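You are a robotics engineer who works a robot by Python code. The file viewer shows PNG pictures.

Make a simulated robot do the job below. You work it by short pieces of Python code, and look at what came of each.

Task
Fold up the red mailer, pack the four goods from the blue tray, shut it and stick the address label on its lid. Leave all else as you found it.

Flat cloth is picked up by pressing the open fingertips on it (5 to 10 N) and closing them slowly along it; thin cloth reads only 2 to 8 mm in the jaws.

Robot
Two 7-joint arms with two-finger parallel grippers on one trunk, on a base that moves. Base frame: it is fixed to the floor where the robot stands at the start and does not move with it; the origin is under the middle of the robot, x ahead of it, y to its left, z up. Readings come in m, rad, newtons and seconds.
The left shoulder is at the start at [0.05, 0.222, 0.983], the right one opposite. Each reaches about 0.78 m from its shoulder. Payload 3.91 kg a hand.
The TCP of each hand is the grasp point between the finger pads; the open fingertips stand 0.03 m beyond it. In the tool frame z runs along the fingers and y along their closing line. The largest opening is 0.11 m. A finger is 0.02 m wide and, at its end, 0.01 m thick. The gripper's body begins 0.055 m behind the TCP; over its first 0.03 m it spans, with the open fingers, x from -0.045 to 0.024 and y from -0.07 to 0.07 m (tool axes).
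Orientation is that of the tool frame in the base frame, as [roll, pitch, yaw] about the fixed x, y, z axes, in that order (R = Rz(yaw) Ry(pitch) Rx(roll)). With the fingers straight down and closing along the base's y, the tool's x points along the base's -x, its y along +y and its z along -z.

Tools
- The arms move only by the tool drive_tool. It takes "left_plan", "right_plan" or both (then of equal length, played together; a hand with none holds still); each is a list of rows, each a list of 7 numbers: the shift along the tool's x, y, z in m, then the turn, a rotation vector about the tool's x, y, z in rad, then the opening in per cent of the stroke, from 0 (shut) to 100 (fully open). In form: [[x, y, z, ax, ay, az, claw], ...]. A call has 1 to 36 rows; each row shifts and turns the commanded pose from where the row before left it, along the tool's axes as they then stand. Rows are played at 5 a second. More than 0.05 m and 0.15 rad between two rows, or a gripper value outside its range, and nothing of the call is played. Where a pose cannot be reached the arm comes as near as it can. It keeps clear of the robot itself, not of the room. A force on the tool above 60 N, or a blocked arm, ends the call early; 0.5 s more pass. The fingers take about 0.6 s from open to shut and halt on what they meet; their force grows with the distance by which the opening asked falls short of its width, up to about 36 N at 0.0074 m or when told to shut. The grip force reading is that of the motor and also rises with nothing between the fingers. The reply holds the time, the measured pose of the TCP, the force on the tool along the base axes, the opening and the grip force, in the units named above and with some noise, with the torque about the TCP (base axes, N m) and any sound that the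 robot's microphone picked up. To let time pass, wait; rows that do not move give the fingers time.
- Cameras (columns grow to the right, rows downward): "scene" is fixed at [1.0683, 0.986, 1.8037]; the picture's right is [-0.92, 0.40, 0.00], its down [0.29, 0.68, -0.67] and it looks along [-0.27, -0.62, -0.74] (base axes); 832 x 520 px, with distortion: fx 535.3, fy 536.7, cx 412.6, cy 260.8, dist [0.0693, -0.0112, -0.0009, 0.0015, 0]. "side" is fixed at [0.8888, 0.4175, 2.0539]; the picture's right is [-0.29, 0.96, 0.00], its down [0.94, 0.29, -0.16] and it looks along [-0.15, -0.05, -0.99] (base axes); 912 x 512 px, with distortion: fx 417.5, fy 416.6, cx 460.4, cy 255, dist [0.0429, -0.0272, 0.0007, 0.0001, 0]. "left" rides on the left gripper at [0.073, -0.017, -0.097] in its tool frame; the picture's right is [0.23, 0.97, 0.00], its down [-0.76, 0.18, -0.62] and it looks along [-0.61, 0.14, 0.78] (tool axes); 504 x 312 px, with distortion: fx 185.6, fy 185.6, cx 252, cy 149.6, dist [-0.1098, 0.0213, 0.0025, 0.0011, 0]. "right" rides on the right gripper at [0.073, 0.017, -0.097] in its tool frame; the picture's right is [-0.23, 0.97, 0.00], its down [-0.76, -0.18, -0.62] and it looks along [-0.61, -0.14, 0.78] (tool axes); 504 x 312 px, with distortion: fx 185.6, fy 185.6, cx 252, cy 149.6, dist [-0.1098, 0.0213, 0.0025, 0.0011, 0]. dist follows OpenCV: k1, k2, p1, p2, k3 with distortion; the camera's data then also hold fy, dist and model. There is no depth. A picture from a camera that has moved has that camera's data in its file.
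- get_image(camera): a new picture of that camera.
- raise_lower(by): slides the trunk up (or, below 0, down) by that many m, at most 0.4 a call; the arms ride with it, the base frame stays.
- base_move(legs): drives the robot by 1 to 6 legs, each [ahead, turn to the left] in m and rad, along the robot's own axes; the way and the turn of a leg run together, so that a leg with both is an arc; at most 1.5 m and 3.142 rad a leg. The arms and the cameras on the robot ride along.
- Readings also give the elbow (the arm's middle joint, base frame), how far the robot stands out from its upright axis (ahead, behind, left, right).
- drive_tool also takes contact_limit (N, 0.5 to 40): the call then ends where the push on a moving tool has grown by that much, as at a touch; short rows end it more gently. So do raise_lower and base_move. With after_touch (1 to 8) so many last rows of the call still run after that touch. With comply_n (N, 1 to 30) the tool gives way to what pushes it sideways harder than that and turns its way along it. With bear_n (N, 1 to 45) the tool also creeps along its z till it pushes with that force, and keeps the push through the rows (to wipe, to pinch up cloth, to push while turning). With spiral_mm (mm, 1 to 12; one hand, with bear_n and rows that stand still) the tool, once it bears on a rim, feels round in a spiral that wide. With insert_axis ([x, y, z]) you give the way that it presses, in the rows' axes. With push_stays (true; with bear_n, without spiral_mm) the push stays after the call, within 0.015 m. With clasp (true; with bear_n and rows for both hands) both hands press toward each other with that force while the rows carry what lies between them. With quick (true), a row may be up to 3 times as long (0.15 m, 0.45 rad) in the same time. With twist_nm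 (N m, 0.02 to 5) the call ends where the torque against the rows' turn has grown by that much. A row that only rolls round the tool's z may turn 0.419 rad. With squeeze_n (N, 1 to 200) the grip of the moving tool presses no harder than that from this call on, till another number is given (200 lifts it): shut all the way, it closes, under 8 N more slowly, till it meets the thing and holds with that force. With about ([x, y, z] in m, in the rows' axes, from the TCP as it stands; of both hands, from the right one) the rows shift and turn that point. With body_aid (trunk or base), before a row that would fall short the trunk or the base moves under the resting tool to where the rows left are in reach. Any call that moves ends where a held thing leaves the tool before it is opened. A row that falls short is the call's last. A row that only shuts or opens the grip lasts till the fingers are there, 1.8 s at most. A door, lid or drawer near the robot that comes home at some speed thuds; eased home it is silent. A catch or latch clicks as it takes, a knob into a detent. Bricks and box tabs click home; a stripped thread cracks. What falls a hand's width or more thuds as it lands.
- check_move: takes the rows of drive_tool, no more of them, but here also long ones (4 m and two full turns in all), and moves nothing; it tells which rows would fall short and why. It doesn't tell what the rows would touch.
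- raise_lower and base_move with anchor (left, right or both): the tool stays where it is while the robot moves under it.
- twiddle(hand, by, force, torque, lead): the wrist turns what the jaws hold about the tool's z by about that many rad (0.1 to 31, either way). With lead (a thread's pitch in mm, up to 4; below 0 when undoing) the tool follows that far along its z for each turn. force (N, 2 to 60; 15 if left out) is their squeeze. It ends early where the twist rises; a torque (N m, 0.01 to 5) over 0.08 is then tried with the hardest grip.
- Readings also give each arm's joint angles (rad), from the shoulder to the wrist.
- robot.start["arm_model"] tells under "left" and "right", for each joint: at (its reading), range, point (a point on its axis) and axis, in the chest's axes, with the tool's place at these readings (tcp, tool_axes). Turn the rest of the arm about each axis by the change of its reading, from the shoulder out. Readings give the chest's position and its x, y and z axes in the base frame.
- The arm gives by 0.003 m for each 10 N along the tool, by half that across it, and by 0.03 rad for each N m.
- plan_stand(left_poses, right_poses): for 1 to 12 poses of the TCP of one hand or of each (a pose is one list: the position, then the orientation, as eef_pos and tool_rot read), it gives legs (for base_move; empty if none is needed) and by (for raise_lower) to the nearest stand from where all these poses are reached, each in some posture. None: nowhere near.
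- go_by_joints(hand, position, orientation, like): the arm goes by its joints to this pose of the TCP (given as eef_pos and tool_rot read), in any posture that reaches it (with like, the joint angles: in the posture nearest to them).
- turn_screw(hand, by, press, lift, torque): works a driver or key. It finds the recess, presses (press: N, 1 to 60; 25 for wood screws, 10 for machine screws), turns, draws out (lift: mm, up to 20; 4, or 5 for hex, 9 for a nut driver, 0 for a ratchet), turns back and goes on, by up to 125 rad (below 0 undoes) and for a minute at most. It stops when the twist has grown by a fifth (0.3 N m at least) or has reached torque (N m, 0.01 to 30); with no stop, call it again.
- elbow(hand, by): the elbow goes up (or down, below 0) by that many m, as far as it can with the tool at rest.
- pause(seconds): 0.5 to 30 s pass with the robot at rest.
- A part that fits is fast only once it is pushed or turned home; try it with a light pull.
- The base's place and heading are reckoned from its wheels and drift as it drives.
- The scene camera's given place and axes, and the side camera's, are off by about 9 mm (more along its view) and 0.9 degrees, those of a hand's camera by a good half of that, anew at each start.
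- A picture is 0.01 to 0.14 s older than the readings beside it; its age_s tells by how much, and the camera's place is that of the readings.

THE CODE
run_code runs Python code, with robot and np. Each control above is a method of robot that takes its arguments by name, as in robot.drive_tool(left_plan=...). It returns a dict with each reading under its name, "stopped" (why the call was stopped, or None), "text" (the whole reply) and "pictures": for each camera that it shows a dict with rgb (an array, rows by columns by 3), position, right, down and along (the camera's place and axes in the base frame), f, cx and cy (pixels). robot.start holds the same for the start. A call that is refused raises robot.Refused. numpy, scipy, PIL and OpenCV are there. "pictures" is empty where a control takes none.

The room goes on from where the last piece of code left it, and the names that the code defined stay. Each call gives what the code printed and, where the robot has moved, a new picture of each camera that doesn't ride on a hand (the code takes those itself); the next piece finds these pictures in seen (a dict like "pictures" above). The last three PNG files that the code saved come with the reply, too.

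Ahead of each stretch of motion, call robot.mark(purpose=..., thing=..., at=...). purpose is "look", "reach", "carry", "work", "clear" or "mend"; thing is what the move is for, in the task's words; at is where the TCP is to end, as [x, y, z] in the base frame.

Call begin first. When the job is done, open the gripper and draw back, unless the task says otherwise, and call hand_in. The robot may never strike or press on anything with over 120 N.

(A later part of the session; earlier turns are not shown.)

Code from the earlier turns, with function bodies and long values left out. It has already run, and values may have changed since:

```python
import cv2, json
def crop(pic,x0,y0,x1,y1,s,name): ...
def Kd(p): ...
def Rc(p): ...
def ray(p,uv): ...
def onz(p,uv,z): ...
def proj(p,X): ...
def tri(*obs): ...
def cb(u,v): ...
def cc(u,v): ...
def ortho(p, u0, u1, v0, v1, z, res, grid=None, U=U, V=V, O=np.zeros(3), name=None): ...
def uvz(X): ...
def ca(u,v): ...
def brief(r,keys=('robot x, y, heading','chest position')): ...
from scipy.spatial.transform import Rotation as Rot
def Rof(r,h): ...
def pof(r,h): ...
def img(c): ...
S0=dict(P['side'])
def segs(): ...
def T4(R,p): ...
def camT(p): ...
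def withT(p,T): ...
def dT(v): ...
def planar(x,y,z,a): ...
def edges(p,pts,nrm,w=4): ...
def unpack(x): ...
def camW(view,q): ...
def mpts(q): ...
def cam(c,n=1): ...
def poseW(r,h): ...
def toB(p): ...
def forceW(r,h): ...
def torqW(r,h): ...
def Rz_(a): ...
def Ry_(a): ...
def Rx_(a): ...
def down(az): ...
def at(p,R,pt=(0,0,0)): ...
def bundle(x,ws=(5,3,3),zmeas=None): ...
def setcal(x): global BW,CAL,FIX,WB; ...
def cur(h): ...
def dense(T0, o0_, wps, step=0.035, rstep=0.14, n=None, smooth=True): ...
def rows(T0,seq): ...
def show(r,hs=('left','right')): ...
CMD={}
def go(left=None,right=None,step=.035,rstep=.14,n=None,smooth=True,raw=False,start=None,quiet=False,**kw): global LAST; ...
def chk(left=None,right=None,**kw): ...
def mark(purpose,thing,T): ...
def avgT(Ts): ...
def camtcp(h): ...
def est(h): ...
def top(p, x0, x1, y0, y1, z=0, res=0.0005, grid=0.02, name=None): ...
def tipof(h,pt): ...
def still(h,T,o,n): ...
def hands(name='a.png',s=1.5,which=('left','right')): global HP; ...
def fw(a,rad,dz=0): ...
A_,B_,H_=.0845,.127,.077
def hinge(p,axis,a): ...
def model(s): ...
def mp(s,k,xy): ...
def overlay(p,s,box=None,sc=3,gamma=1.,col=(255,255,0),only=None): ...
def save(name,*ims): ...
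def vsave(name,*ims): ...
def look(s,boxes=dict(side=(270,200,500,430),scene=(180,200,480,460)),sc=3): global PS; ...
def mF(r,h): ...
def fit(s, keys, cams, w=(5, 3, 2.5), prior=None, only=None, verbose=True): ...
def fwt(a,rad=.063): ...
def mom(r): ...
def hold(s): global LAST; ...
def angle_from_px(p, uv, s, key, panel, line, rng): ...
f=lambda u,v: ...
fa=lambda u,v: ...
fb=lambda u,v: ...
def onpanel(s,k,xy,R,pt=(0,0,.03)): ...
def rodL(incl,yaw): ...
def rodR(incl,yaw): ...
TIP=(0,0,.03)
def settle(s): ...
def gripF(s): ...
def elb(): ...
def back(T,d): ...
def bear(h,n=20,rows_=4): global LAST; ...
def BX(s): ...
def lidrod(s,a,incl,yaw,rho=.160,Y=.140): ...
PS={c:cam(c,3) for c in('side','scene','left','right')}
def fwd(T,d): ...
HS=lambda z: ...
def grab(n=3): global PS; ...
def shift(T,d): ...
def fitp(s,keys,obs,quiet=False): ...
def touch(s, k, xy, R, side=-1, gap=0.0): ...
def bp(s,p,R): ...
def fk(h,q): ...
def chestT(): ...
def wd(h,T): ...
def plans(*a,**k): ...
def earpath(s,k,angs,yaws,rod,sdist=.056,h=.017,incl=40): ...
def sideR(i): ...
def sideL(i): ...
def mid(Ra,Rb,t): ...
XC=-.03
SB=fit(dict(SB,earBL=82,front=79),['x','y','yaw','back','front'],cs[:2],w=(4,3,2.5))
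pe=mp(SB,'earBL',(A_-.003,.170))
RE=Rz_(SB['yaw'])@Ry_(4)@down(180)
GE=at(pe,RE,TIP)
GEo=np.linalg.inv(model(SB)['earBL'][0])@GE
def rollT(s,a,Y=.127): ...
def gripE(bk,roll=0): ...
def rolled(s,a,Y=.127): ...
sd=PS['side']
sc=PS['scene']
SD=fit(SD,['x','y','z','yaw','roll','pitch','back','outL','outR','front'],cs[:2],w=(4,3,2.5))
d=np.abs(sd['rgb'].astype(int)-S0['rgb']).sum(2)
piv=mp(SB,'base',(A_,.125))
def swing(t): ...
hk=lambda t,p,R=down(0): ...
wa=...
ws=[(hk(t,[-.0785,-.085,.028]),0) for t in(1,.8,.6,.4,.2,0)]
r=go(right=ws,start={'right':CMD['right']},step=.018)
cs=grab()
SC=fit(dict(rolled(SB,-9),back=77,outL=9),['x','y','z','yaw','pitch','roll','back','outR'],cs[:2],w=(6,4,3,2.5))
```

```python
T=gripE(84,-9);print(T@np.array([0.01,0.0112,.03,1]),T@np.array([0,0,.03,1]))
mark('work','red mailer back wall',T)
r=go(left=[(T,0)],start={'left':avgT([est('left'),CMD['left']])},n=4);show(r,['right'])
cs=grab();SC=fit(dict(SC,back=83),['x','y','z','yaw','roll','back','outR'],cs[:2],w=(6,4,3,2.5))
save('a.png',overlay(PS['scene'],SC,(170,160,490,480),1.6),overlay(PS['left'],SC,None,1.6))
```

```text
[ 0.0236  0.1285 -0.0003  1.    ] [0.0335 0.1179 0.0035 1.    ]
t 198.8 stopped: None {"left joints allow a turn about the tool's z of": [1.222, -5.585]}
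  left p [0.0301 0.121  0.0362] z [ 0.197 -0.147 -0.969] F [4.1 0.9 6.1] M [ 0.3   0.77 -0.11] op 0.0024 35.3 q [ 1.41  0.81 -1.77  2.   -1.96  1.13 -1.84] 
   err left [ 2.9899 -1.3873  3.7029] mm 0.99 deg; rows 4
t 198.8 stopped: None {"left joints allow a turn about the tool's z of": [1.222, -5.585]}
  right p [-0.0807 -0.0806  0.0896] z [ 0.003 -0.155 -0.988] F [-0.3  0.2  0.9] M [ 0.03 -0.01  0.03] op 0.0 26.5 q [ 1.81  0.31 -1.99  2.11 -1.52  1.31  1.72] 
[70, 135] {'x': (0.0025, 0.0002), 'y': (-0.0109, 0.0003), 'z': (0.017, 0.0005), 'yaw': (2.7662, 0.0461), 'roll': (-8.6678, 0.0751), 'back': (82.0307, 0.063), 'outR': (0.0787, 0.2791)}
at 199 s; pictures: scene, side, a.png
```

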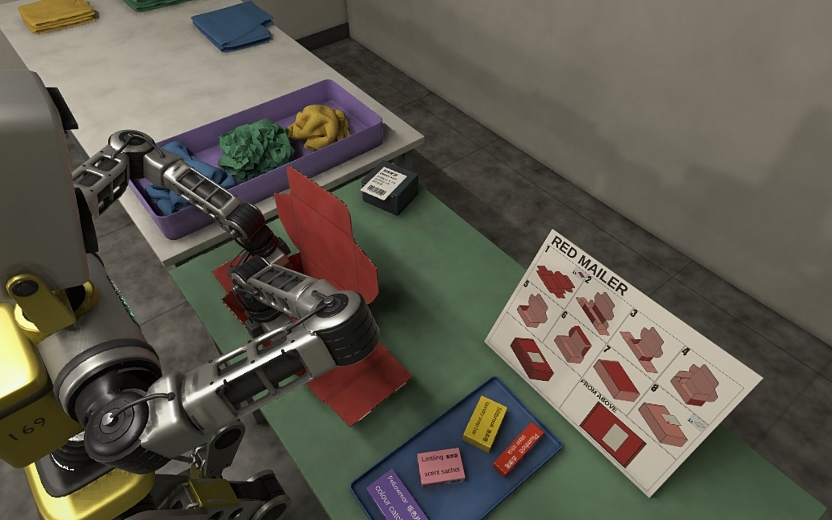

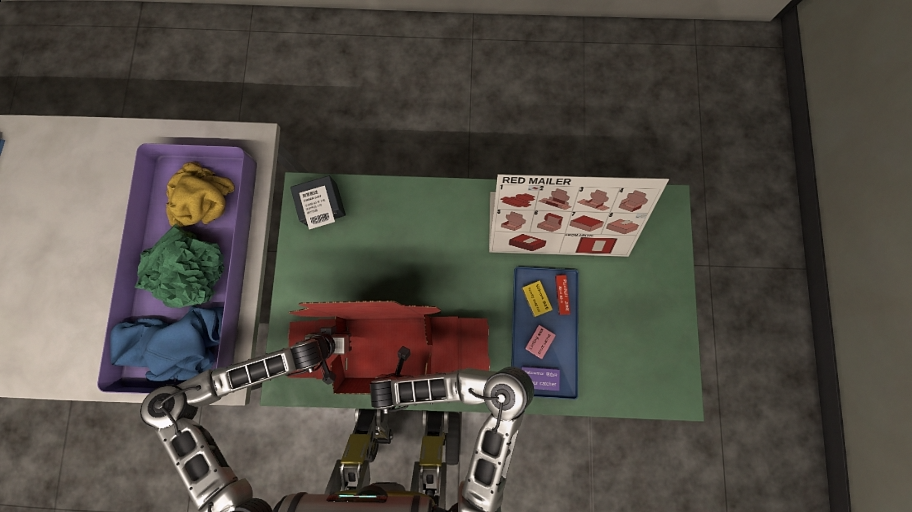

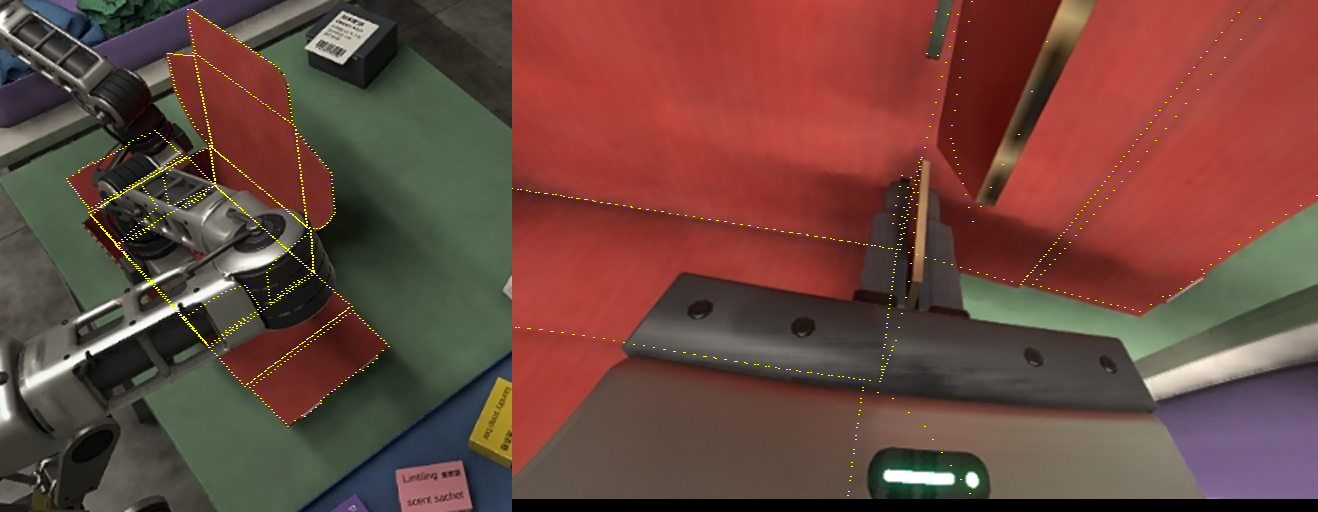

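```python
r=hold(1.);print(mF(r,'left'),torqW(r,'left'),mF(r,'right'))
cs=grab(5)
save('a.png',overlay(PS['right'],None,None,1.8,gamma=.7),overlay(PS['side'],None,(290,310,420,410),5,gamma=.7))
save('b.png',overlay(PS['right'],SC,None,1.8,gamma=.7,only=('front','earF','base')),overlay(PS['scene'],SC,(205,220,325,340),4.5,gamma=.7,only=('front','earF')))
```

```text
[4.2345 0.2717 6.92  ] [ 0.2979  0.7967 -0.1   ] [0.114  0.1517 0.28  ]
at 200 s; pictures: scene, side, a.png, b.png
```

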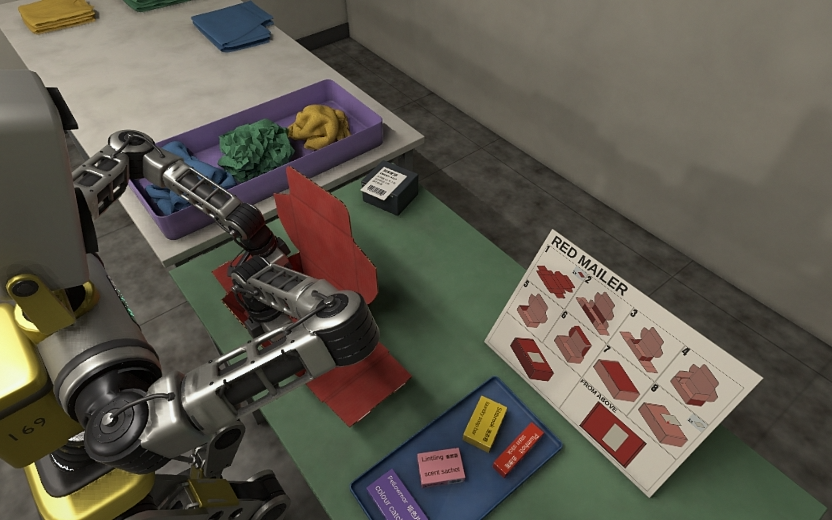

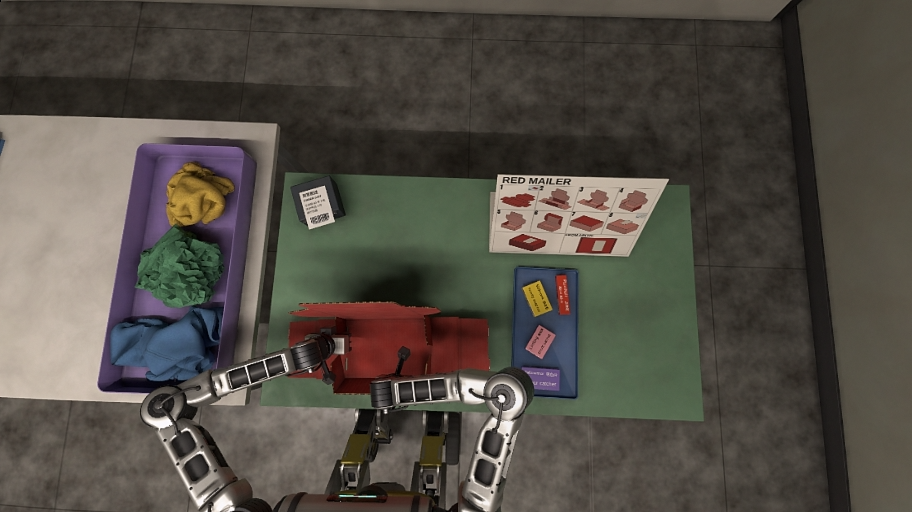

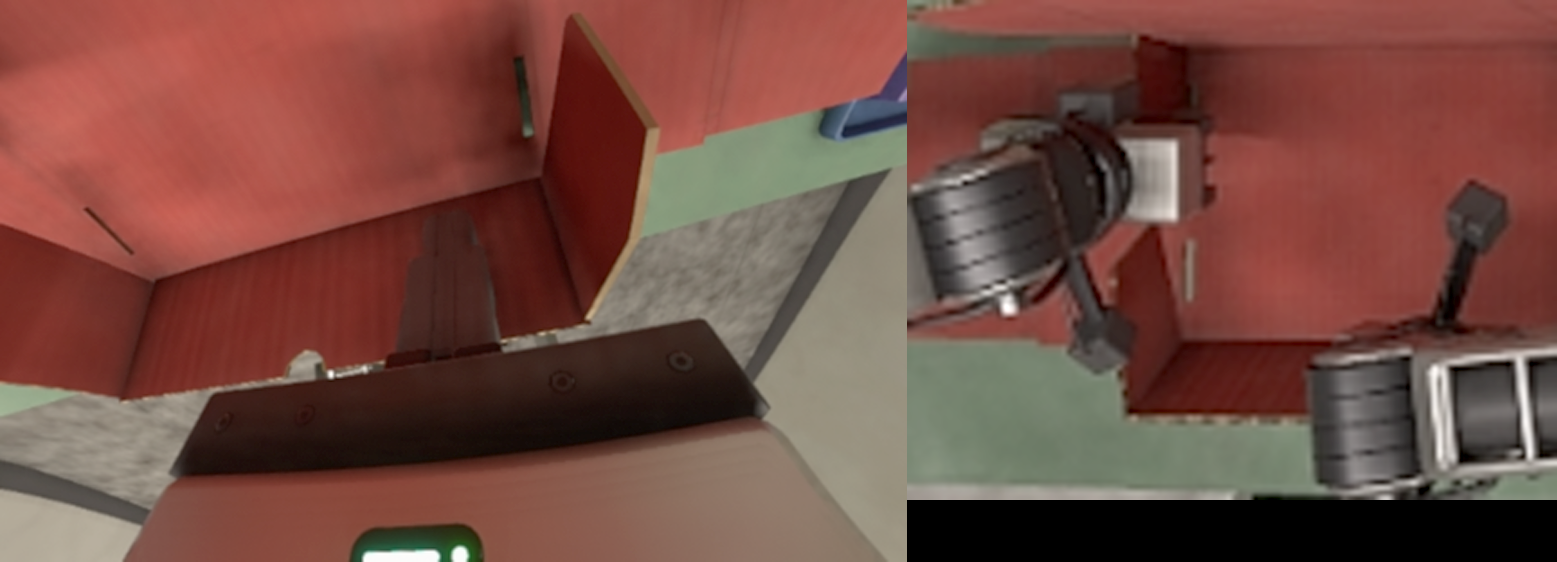

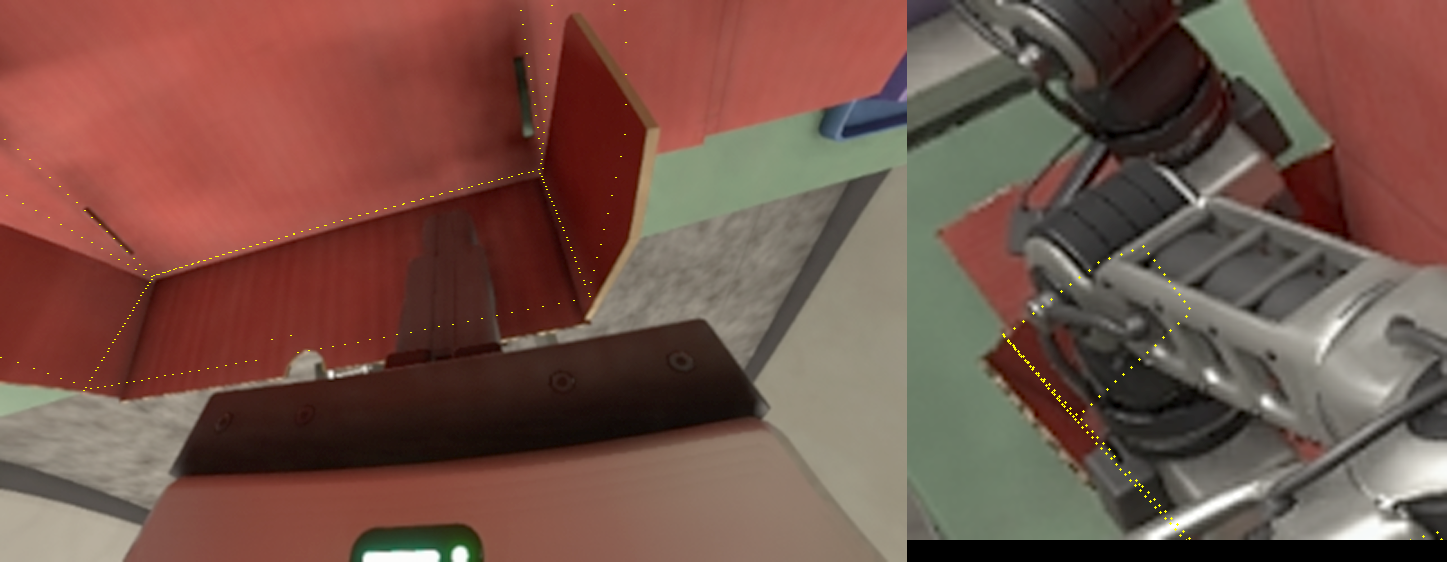

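```python
mark('mend','red mailer front wall',gripE(84,-9))
hR=CMD['right']
r=go(left=[(gripE(81,-9),0),(gripE(78,-9),0),(gripE(78,-9),0)],right=[(hR,0),(shift(hR,[.005,0,0]),0),(shift(hR,[.010,0,0]),0)],raw=True,start=dict(CMD))
p=cam('right',2)
r=go(left=[(gripE(84,-9),0)],start=dict(CMD),n=4)
cs=grab();SC=fit(dict(SC,back=83,front=78),['x','y','z','yaw','roll','back','outR'],cs[:2],w=(6,4,3,2.5))
save('a.png',overlay(p,SC,None,1.6,gamma=.7,only=('front','earF','base')),overlay(PS['right'],SC,None,1.6,gamma=.7,only=('front','earF','base')))
```

```text
t 201.4 stopped: None {"left joints allow a turn about the tool's z of": [1.047, -5.061], "right joints allow a turn about the tool's z of": [1.222, -4.538]}
  left p [0.0328 0.1226 0.0387] z [ 0.11  -0.15  -0.983] F [ 0.  -0.2  0.5] M [ 0.22  0.04 -0.06] op 0.0024 36.0 q [ 1.42  0.79 -1.76  1.92 -1.82  1.16 -1.94] 
  right p [-0.0713 -0.0828  0.0928] z [ 0.003 -0.155 -0.988] F [ 0.2 -0.3  0.4] M [ 0.01 -0.01  0.02] op 0.0 26.5 q [ 1.81  0.32 -1.99  2.09 -1.51  1.32  1.69] 
   err left [ 2.1965 -0.737   1.064 ] mm 0.27 deg; rows 3
   err right [ 0.151  -0.2001  2.3086] mm 0.11 deg; rows 3
t 202.5 stopped: None {"left joints allow a turn about the tool's z of": [1.222, -5.585]}
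  left p [0.0294 0.1228 0.035 ] z [ 0.191 -0.144 -0.971] F [2.4 2.6 6.1] M [ 0.35  0.81 -0.31] op 0.0024 36.4 q [ 1.41  0.81 -1.77  1.99 -1.95  1.13 -1.84] 
   err left [2.2956 0.3209 2.5029] mm 1.33 deg; rows 4
[63, 98] {'x': (0.0071, 0.0002), 'y': (-0.0148, 0.0004), 'z': (0.0154, 0.0009), 'yaw': (5.2689, 0.0437), 'roll': (-8.2742, 0.1749), 'back': (82.4019, 0.1772), 'outR': (0.6853, 0.5975)}
at 202 s; pictures: scene, side, a.png
```

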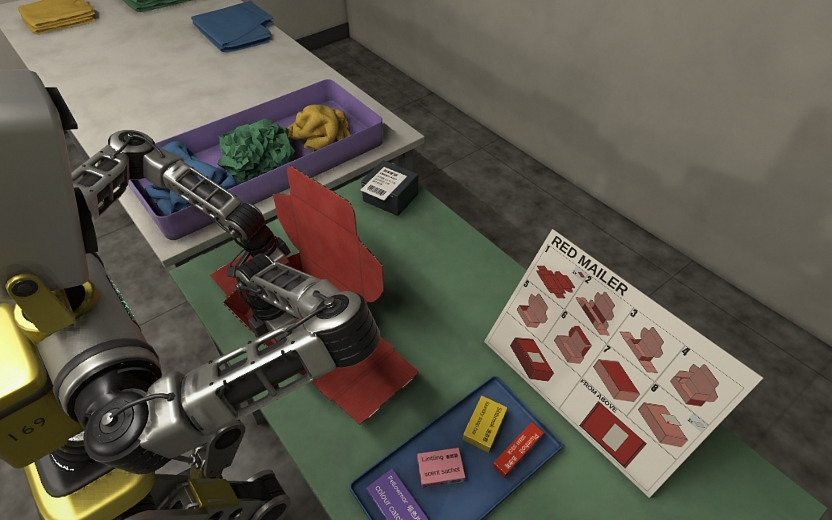

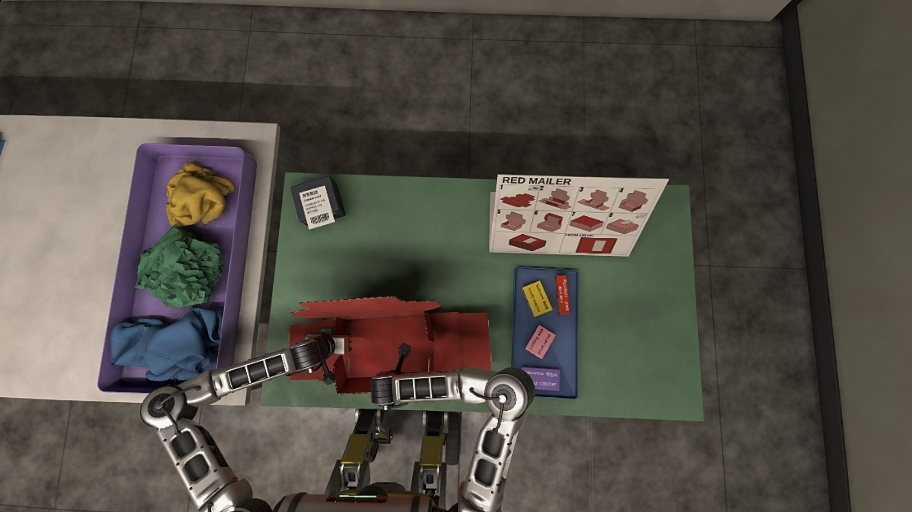

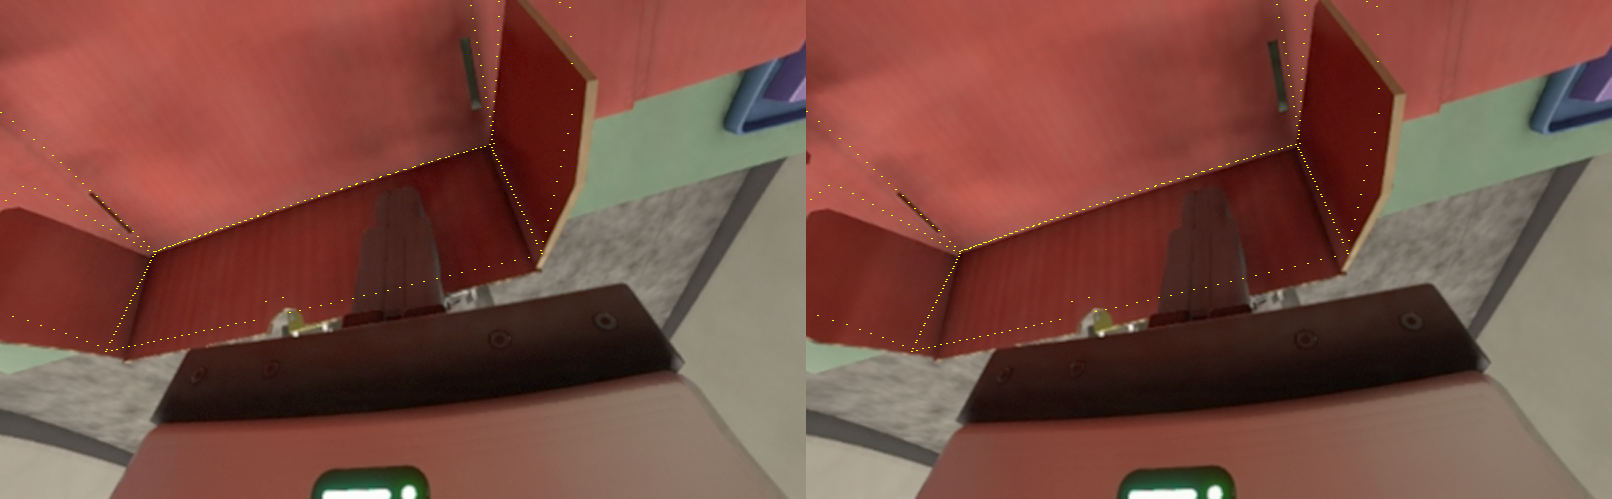

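```python
pe_=mp(SC,'inR',(XC,-.289));print(pe_)
Ry5=Rz_(SC['yaw'])
def rel_e(d,R): return at(pe_+Ry5@np.array(d),Ry5@R,TIP)
h0=CMD['right']
w=[(shift(back(h0,.04),[.006,0,0]),0),(shift(back(h0,.085),[.015,-.005,0]),0),(rel_e([-.02,.09,.085],sideR(80)),0),(rel_e([0,-.01,.04],sideR(62)),0),(rel_e([0,-.024,.0],sideR(56)),0),(rel_e([0,-.018,-.024],sideR(55)),0),(rel_e([0,-.003,-.026],sideR(55)),0)]
print([round(wd('right',T),3) for T,_ in w])
mark('reach','red mailer right side wall',w[-1][0])
r=go(right=w[:5],start={'right':h0},step=.035);show(r,['left'])
cs=grab();SC=fit(dict(SC,front=70),['x','y','z','yaw','roll','back','outR','front'],cs[:2]+[cs[3]],w=(6,4,3,2.5));print(mp(SC,'inR',(XC,-.289)),tipof('right',TIP))
save('a.png',overlay(PS['scene'],SC,(170,160,490,480),1.6),overlay(PS['right'],SC,None,1.6))
```

```text
[ 0.0032 -0.302   0.0602]
[0.333, 0.342, 0.315, 0.391, 0.417, 0.422, 0.414]
t 205.3 stopped: None {"right joints allow a turn about the tool's z of": [2.967, -3.142]}
  right p [ 0.0068 -0.3386  0.0862] z [-0.055  0.553 -0.831] F [0.  0.7 0.3] M [0.01 0.03 0.  ] op 0.0 27.0 q [ 1.57  1.33 -1.87  1.7  -0.99  1.17  0.07] 
   err right [-0.1052  4.077   1.1   ] mm 0.32 deg; rows 12
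t 205.3 stopped: None {"right joints allow a turn about the tool's z of": [2.967, -3.142]}
  left p [0.0293 0.1225 0.0348] z [ 0.191 -0.145 -0.971] F [2.8 1.1 6.4] M [ 0.33  0.77 -0.31] op 0.0024 35.6 q [ 1.4   0.81 -1.78  1.99 -1.96  1.12 -1.84] 
[142, 192, 23] {'x': (0.0064, 0.0001), 'y': (-0.0154, 0.0002), 'z': (0.0158, 0.0003), 'yaw': (5.1643, 0.035), 'roll': (-8.3095, 0.0708), 'back': (81.3814, 0.0616), 'outR': (1.0112, 0.2569), 'front': (67.551, 0.1573)}
[ 0.002  -0.3025  0.0617] [ 0.0057 -0.3216  0.061 ]
at 205 s; pictures: scene, side, a.png
```

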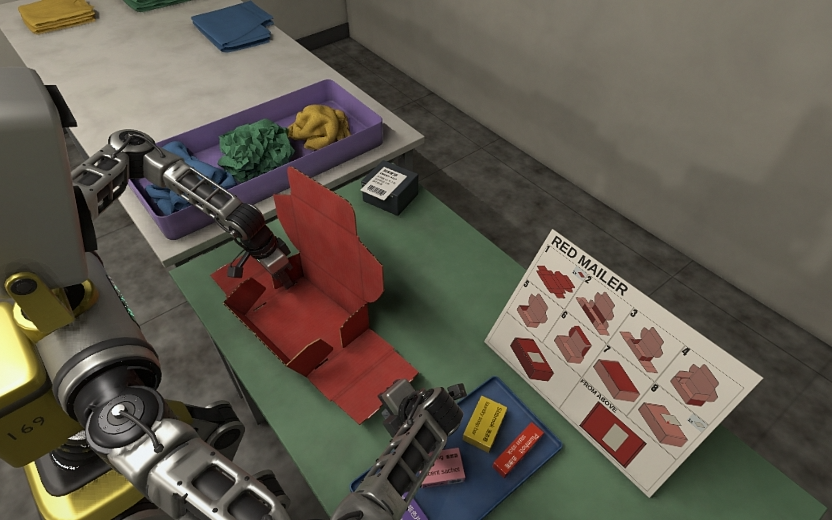

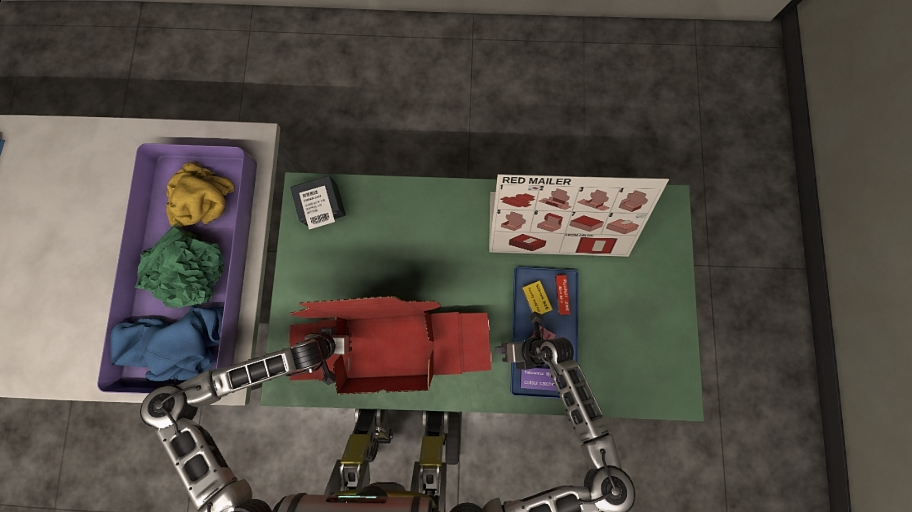

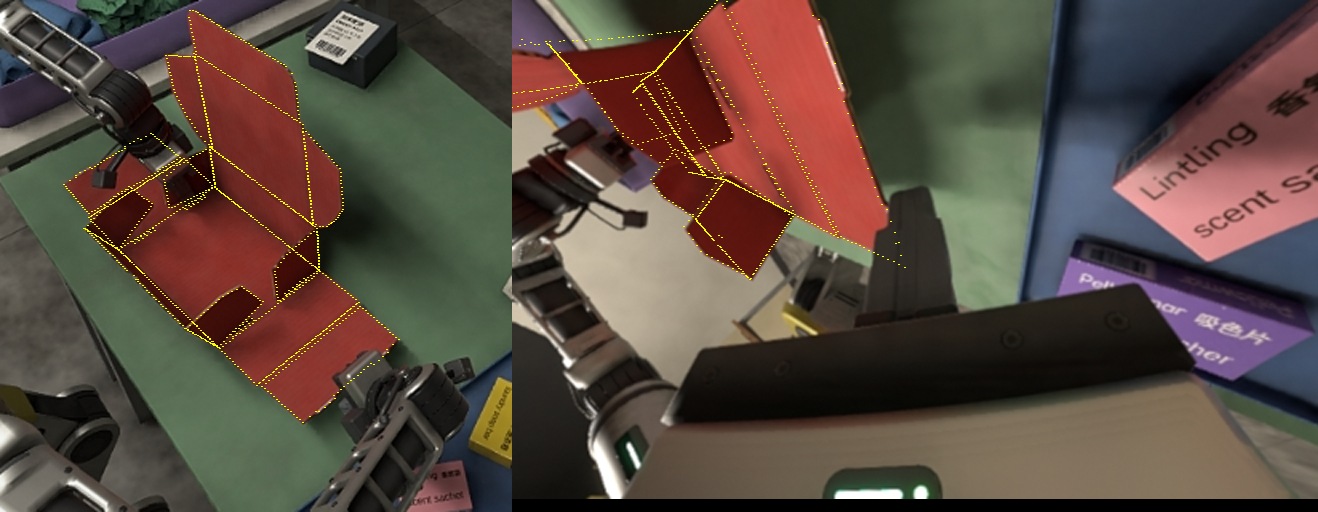

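```python
p=cam('right',8);im=overlay(p,None,(0,40,180,190),6,gamma=.6)
TL=est('left');cc_=(TL@np.array([.073,-.017,-.097,1]))[:3];print(cc_,mp(SC,'earFL',(-.155,.182)))
for X in(cc_,mp(SC,'earFL',(-.155,.182)),(TL@np.array([0,0,.03,1]))[:3]):
    a=(proj(p,X)[0]-[0,40]+.5)*6;cv2.circle(im,tuple(a.astype(int)),4,(255,255,0),-1)
save('a.png',im,overlay(cam('scene',6),None,(215,230,315,330),6,gamma=.7))
```

```text
[-0.061   0.1163  0.1183] [-0.0655  0.1208  0.0839]
at 205 s; pictures: a.png
```

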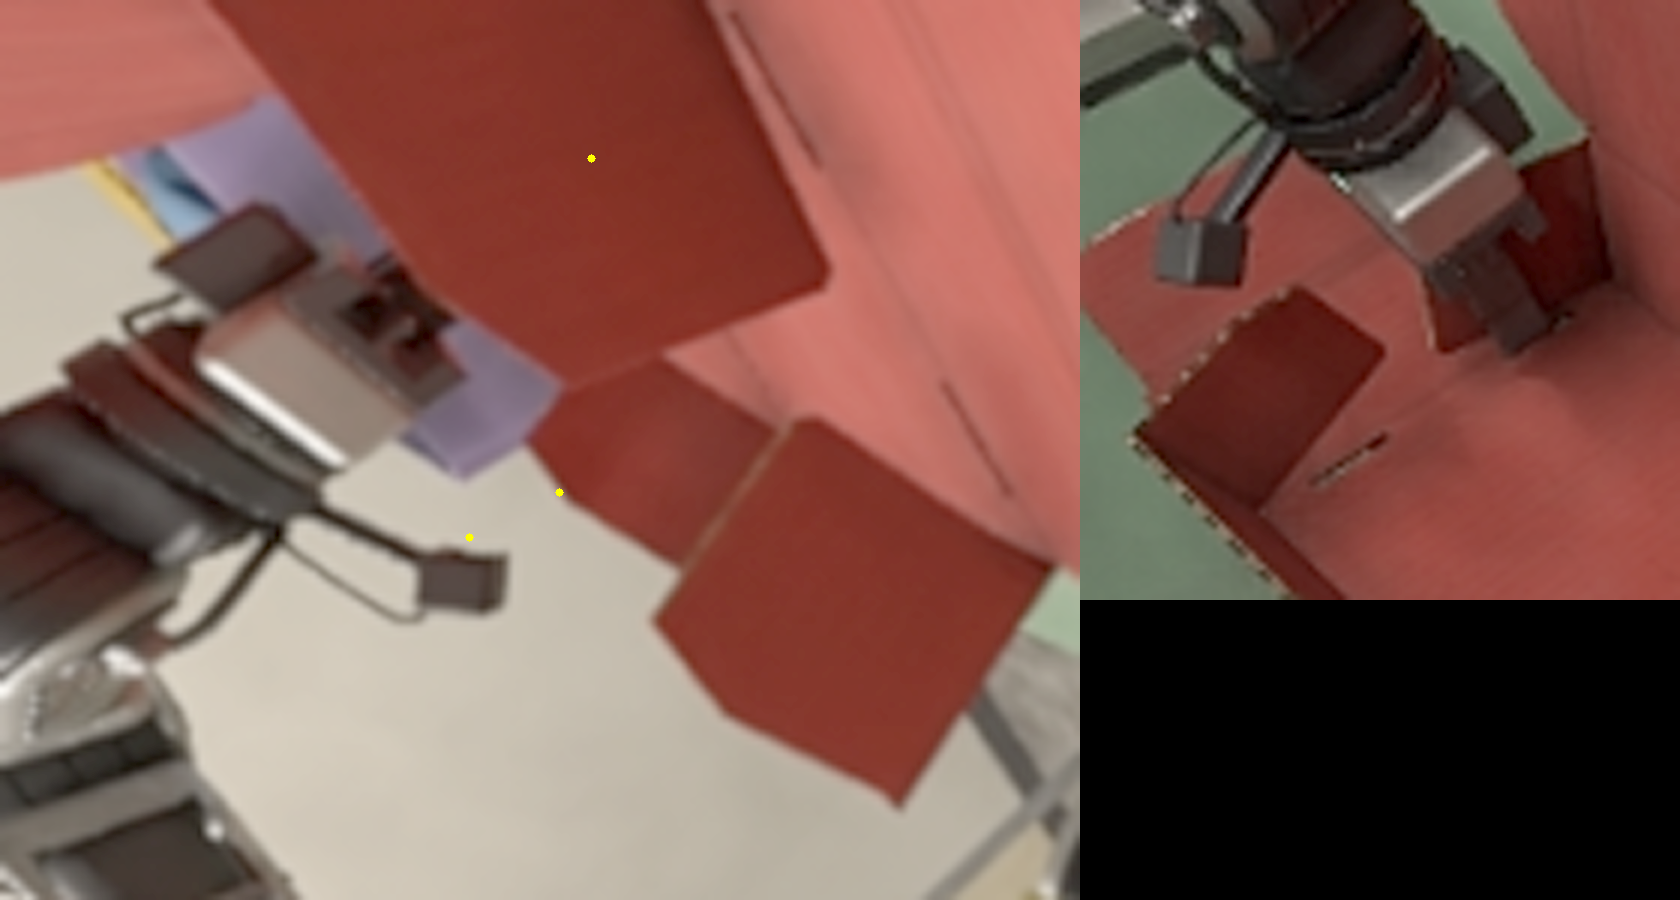

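```python
cn=mp(SC,'base',(A_,B_));SF=dict(SC,roll=0,pitch=0,z=0,outR=0,outL=0,back=82);c0=cn[:2]-(Rz_(SC['yaw'])@[A_,B_,0])[:2];SF.update(x=c0[0],y=c0[1]);print(SF)
def sidepose(Tb,sy,Pu,i,o,xc):
    # Pu: tip corner of the upper/inner pad in (w,z); Tb: pose of the base frame; sy=-1 right, +1 left
    e=np.array([np.sin(np.radians(i)),np.cos(np.radians(i))]);c=np.array(Pu)-o/2*e
    return Tb@at([xc,sy*(B_-c[0]),c[1]],(sideR if sy<0 else sideL)(i),TIP),o
def wallpt(a,phi,r):
    u=lambda t:np.array([np.sin(np.radians(t)),np.cos(np.radians(t))])
    psi=a-90+phi;P=np.array([0,.0015])+.08*u(a-90)+.0065*u(a-90+phi/2)+r*u(psi);n=u(psi-90);return P+.0015*n,n,psi
def under(a,phi,i,d=.019):
    # shut fingers: the wall's edge lies on the back of the upper finger, d from its tip
    P,n,psi=wallpt(a,phi,.0755);t=np.radians(i);return P+d*np.array([np.cos(t),-np.sin(t)])-.01*np.array([np.sin(t),np.cos(t)])
def ontip(a,phi,i,r=.058):
    P,n,psi=wallpt(a,phi,r);e=np.array([np.sin(np.radians(i)),np.cos(np.radians(i))]);return P+.01*max(0,-(e@n))*n
def Tb(s,roll=0): return rollT(s,roll)@BX(s)
wa=[sidepose(Tb(SF,-8.3),-1,under(0,0,47)+[-.016,-.004],47,0,XC),sidepose(Tb(SF,-8.3),-1,under(0,0,47)+[0,-.002],47,0,XC)]
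# note: i is relative to the base frame, so the hand stays near 55 degrees in the room
wa=[sidepose(Tb(SF,-8.3),-1,under(0,0,63)+[-.014,-.002],63,0,XC),sidepose(Tb(SF,-8.3),-1,under(0,0,63)+[-.001,-.002],63,0,XC)]
for T,_ in wa: print((T@np.array([0,0,.03,1]))[:3],T[:3,2],(T@np.array([0,.07,-.055,1]))[:3])
mark('reach','red mailer right side wall',wa[-1][0])
r=go(right=wa,start={'right':est('right')},step=.012)
g0=CMD['left'];sl=[];sr=[]
for t in np.linspace(0,1,7)[1:]:
    sl.append((shift(rollT(SB,9*t)@g0,[0,0,-.0045*t]),0));a=22*t;ph=10*min(1,2*t);i=63-8*t
    sr.append(sidepose(Tb(SF,-8.3*(1-t)),-1,under(a,ph,i),i,0,XC))
mark('work','red mailer right side wall',sr[-1][0])
r=go(left=sl,right=sr,raw=True,start=dict(CMD))
cs=grab();SG_=fit(dict(SF,outR=22,inR=10),['x','y','yaw','back','outR','inR','front'],cs[:2]+[cs[3]],w=(6,4,3,2.5))
save('a.png',overlay(PS['scene'],SG_,(170,160,490,480),1.6),overlay(PS['right'],SG_,None,1.6))
```

```text
{'x': np.float64(0.006658664533919625), 'y': np.float64(-0.01669794541442783), 'yaw': 5.16431668649915, 'front': 67.55100526919854, 'back': 82, 'lid': 2.5448401740440594, 'wingL': 6.001542237171452, 'wingR': 1.1769863876462114, 'earBL': 90, 'earFL': 84, 'earBR': 82, 'earFR': 82, 'z': 0, 'roll': 0, 'outL': 0, 'pitch': 0, 'outR': 0}
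[ 0.004  -0.3203  0.0389] [-0.0289  0.3193 -0.9472] [ 0.0124 -0.4135  0.097 ]
[ 0.0028 -0.3075  0.037 ] [-0.0289  0.3193 -0.9472] [ 0.0112 -0.4007  0.0951]
t 206.3 stopped: None {"right joints allow a turn about the tool's z of": [2.618, -3.316]}
  right p [ 0.0045 -0.3198  0.0669] z [-0.03   0.321 -0.946] F [0.1 0.4 0.4] M [-0.01  0.03  0.02] op 0.0 26.8 q [ 1.66  1.26 -1.98  1.86 -1.31  1.12  0.39] 
   err right [ 0.7858 -2.6497  1.428 ] mm 0.21 deg; rows 3
t 207.8 stopped: None {"left joints allow a turn about the tool's z of": [1.396, -5.585], "right joints allow a turn about the tool's z of": [2.967, -3.142]}
  left p [0.0285 0.1174 0.0334] z [ 0.185 -0.007 -0.983] F [ 1.6  2.7 12.4] M [-0.08  1.05 -0.16] op 0.0023 36.1 q [ 1.44  0.7  -1.8   1.96 -1.98  1.26 -1.78] 
  right p [ 0.002  -0.3071  0.0768] z [-0.05   0.574 -0.818] F [ 0.5 -1.4 -1.3] M [-0.02  0.04  0.04] op 0.0 26.7 q [ 1.57  1.31 -1.91  1.77 -0.99  1.08  0.11] 
   err left [1.2679 0.0608 5.3151] mm 1.64 deg; rows 6
   err right [-0.5021 -2.6092  0.3274] mm 0.3 deg; rows 6
[126, 161, 15] {'x': (0.0056, 0.0002), 'y': (-0.0172, 0.0002), 'yaw': (4.9973, 0.0392), 'back': (82.2053, 0.0586), 'outR': (15.7993, 0.5977), 'inR': (19.7933, 1.2459), 'front': (67.861, 0.1809)}
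at 208 s; pictures: scene, side, a.png
```

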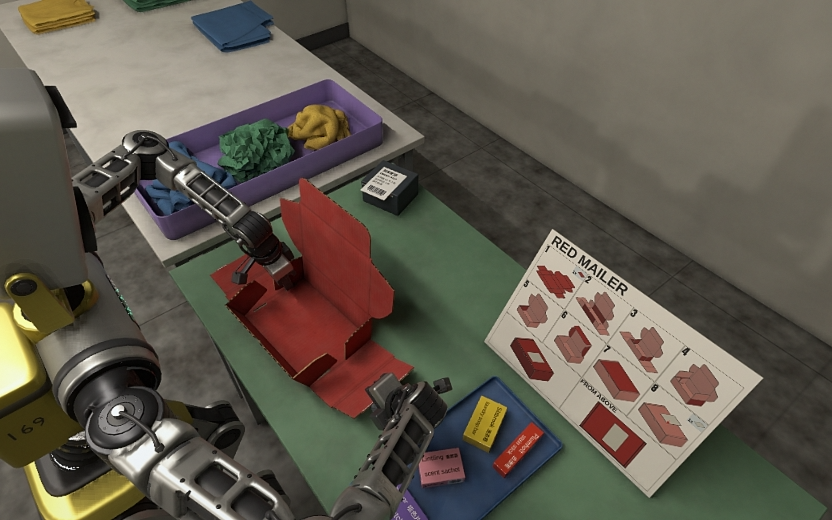

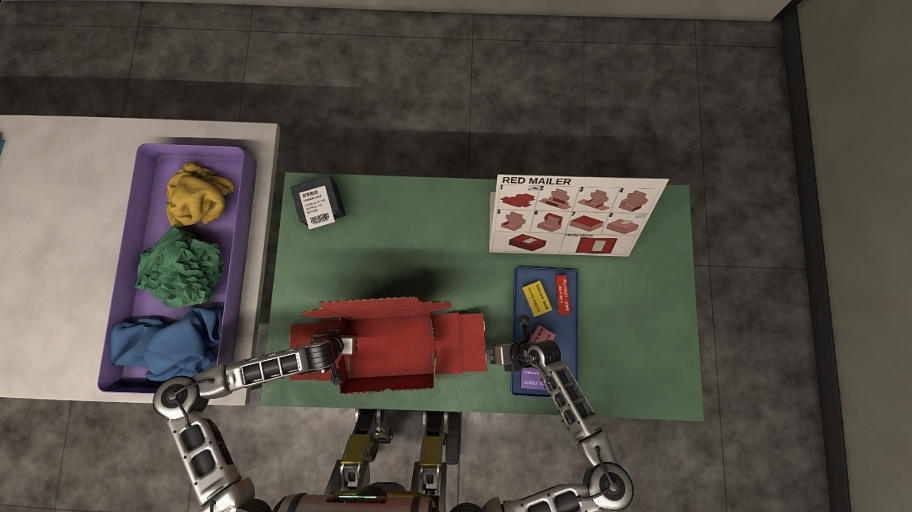

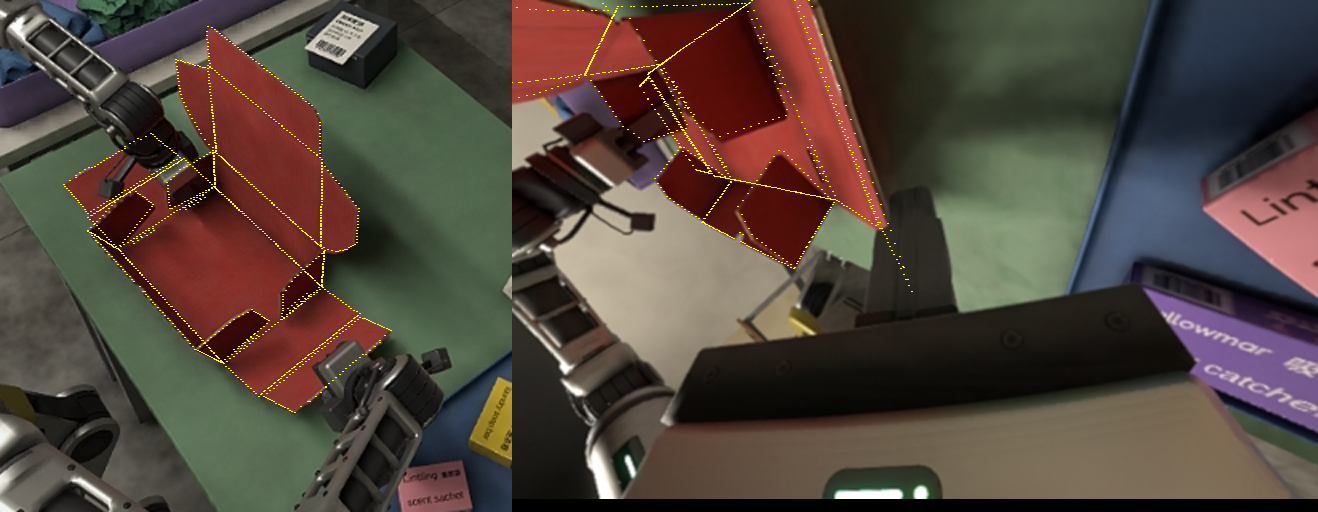

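```python
SF.update(x=SG_['x'],y=SG_['y'],yaw=SG_['yaw']);TB=BX(SF)
w=[sidepose(TB,-1,under(24,21,50),50,0,XC),sidepose(TB,-1,ontip(36,22,45),45,0,XC),sidepose(TB,-1,ontip(50,22,43),43,0,XC),sidepose(TB,-1,ontip(64,22,43),43,.02,XC),sidepose(TB,-1,ontip(78,23,43),43,.045,XC),sidepose(TB,-1,ontip(90,26,43),43,.07,XC)]
for T,o in w: print((T@np.array([0,0,.03,1]))[:3],(T@np.array([0,.07,-.055,1]))[:3],round(wd('right',T),3))
mark('work','red mailer right side wall',w[-1][0])
r=go(right=w,start={'right':shift(CMD['right'],[0,-.001,0])},step=.012);show(r,['left'])
cs=grab();SG_=dict(SF,outR=90,inR=26,earBR=90,earFR=90)
save('a.png',overlay(PS['scene'],SG_,(220,200,450,430),2.2),overlay(PS['right'],SG_,None,1.7))
```

```text
[-0.002  -0.2742  0.0691] [ 0.0074 -0.382   0.0892] 0.4
[-0.0037 -0.2553  0.0965] [ 0.0059 -0.3645  0.1071] 0.394
[-0.006  -0.2283  0.1205] [ 0.0035 -0.3378  0.1272] 0.38
[-0.0083 -0.2025  0.1296] [ 0.0013 -0.312   0.1364] 0.367
[-0.0108 -0.1739  0.128 ] [-0.0012 -0.2834  0.1348] 0.357
[-0.0131 -0.1473  0.1163] [-0.0035 -0.2568  0.1231] 0.351
t 211.2 stopped: None {"right joints allow a turn about the tool's z of": [2.967, -3.491]}
  right p [-0.0085 -0.1702  0.1403] z [-0.059  0.73  -0.68 ] F [ 0.7 -0.5  1.7] M [ 0.15  0.04 -0.03] op 0.0696 0.4 q [ 1.62  1.16 -1.85  2.   -0.89  0.87  0.4 ] 
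   err right [ 2.6983 -1.0801  3.4934] mm 0.3 deg; rows 15
t 211.2 stopped: None {"right joints allow a turn about the tool's z of": [2.967, -3.491]}
  left p [0.0292 0.1152 0.0336] z [ 0.187 -0.005 -0.982] F [ 2.9  2.9 14. ] M [-0.01  1.13 -0.24] op 0.0022 36.4 q [ 1.44  0.7  -1.81  1.96 -1.98  1.26 -1.77]
at 211 s; pictures: scene, side, a.png
```

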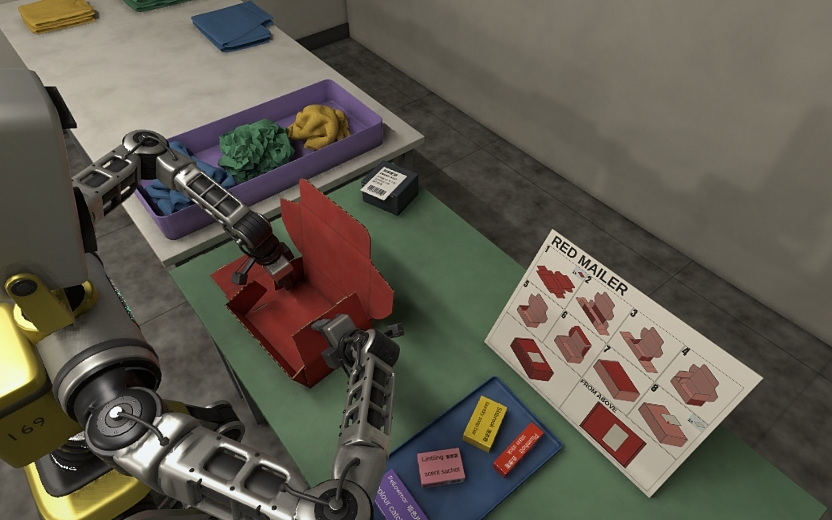

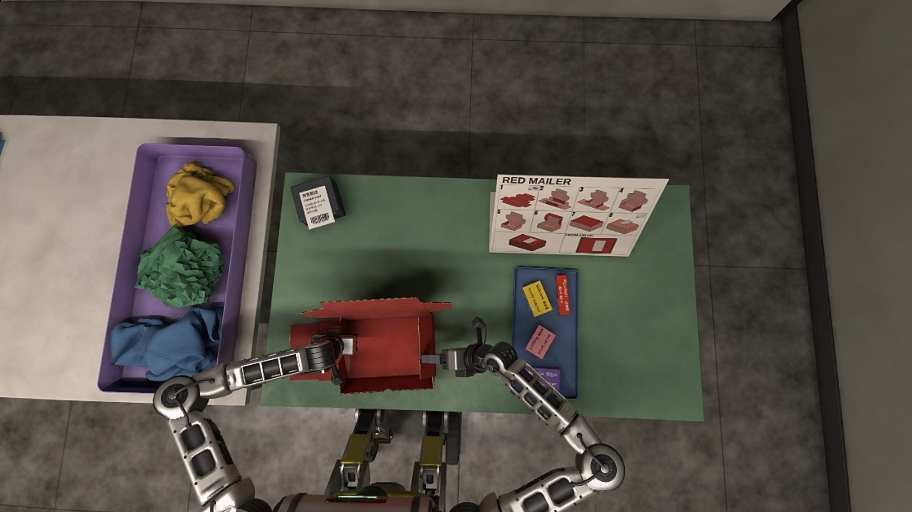

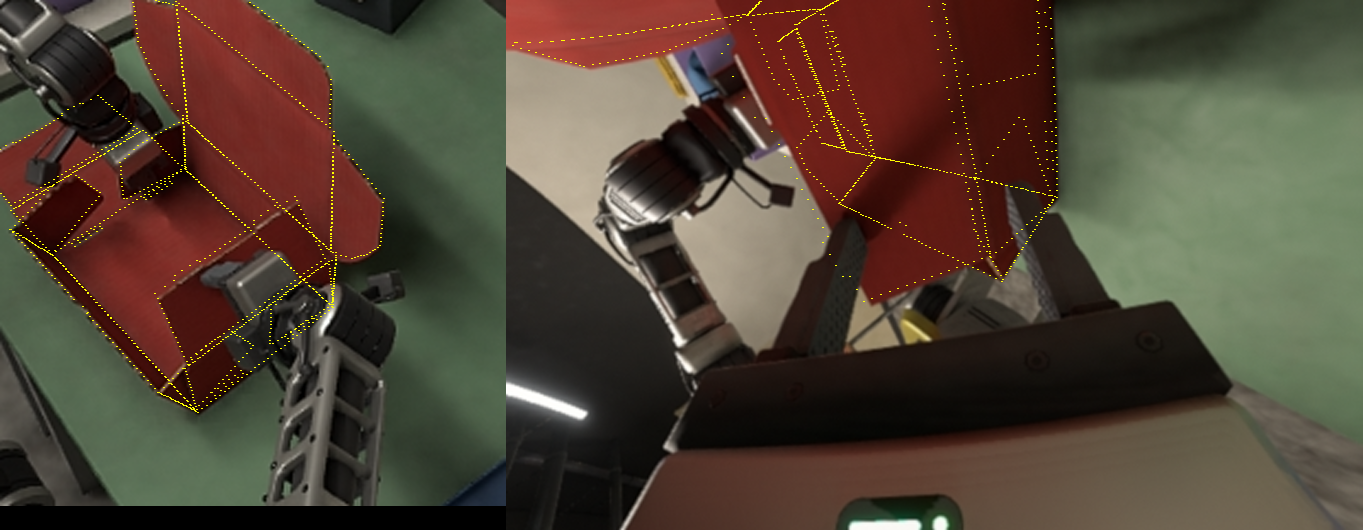

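```python
def rollkey(Tb_,sy,phi,zl,xc,wl=-.002,r=.058):
    Pu=wallpt(90,phi,r)[0];d=Pu-np.array([wl,zl]);i=np.degrees(np.arctan2(d[0],d[1]));return sidepose(Tb_,sy,ontip(90,phi,i,r),i,float(np.linalg.norm(d)),xc),i
ks=[sidepose(TB,-1,ontip(90,42,43),43,.08,XC),sidepose(TB,-1,ontip(90,58,44),44,.085,XC)]
for ph,zl in[(75,.040),(90,.038),(107,.034),(125,.029)]:
    k,i=rollkey(TB,-1,ph,zl,XC);ks.append(k);print(ph,round(i,1),round(k[1],4))
def bykeys(T0,o0,ks,n):
    out=[];T,o=T0,o0
    for k in ks:
        m=max(n,int(np.ceil(Rot.from_matrix(T[:3,:3].T@k[0][:3,:3]).magnitude()/.12)));out+=dense(T,o,[k],n=m);T,o=k
    return out
e0=avgT([est('right'),est('right'),CMD['right']])
r=go(right=bykeys(e0,.07,ks,2),raw=True,start={'right':e0});show(r,['left'])
cs=grab();SG_=dict(SF,outR=90,inR=125,earBR=90,earFR=90,front=80)
save('a.png',overlay(PS['scene'],SG_,(220,200,450,430),2.2),overlay(PS['right'],SG_,None,1.7,gamma=.7))
save('b.png',overlay(PS['left'],None,None,1.7,gamma=.7),overlay(PS['side'],None,(320,290,480,410),4.4,gamma=.7))
```

```text
75 44.3 0.0882
90 52.5 0.0814
107 60.4 0.0726
125 67.3 0.0608
t 214.2 stopped: stopped in row 12 (right hand): the force on the tool passed its limit at 62 N (the readings are from after the stop); the commanded pose is now the measured one {"right joints allow a turn about the tool's z of": [2.443, -3.84], 'stops so far': '1, the hardest at 62 N', 'stopped in row 12 (right hand)': 'the force on the tool passed its limit at 62 N (the readings are from after the stop); the commanded pose is now the measured one'}
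  right p [-0.0146 -0.1259  0.0965] z [-0.032  0.486 -0.873] F [-0.7 -1.1  6.9] M [ 0.26  0.03 -0.02] op 0.0697 9.0 q [ 1.8   0.87 -2.08  2.06 -1.26  0.78  0.87] 
   err right [-0.1116  5.9721 28.0477] mm 6.54 deg; rows 12
t 214.2 stopped: stopped in row 12 (right hand): the force on the tool passed its limit at 62 N (the readings are from after the stop); the commanded pose is now the measured one {"right joints allow a turn about the tool's z of": [2.443, -3.84], 'stops so far': '1, the hardest at 62 N', 'stopped in row 12 (right hand)': 'the force on the tool passed its limit at 62 N (the readings are from after the stop); the commanded pose is now the measured one'}
  left p [0.031  0.1167 0.0335] z [ 0.181 -0.003 -0.983] F [-2.9  0.7  4.6] M [-0.07 -0.05 -0.02] op 0.0022 36.3 q [ 1.45  0.7  -1.81  1.96 -1.96  1.27 -1.78]
at 214 s; hardest force stop 62 N; pictures: scene, side, a.png, b.png
```

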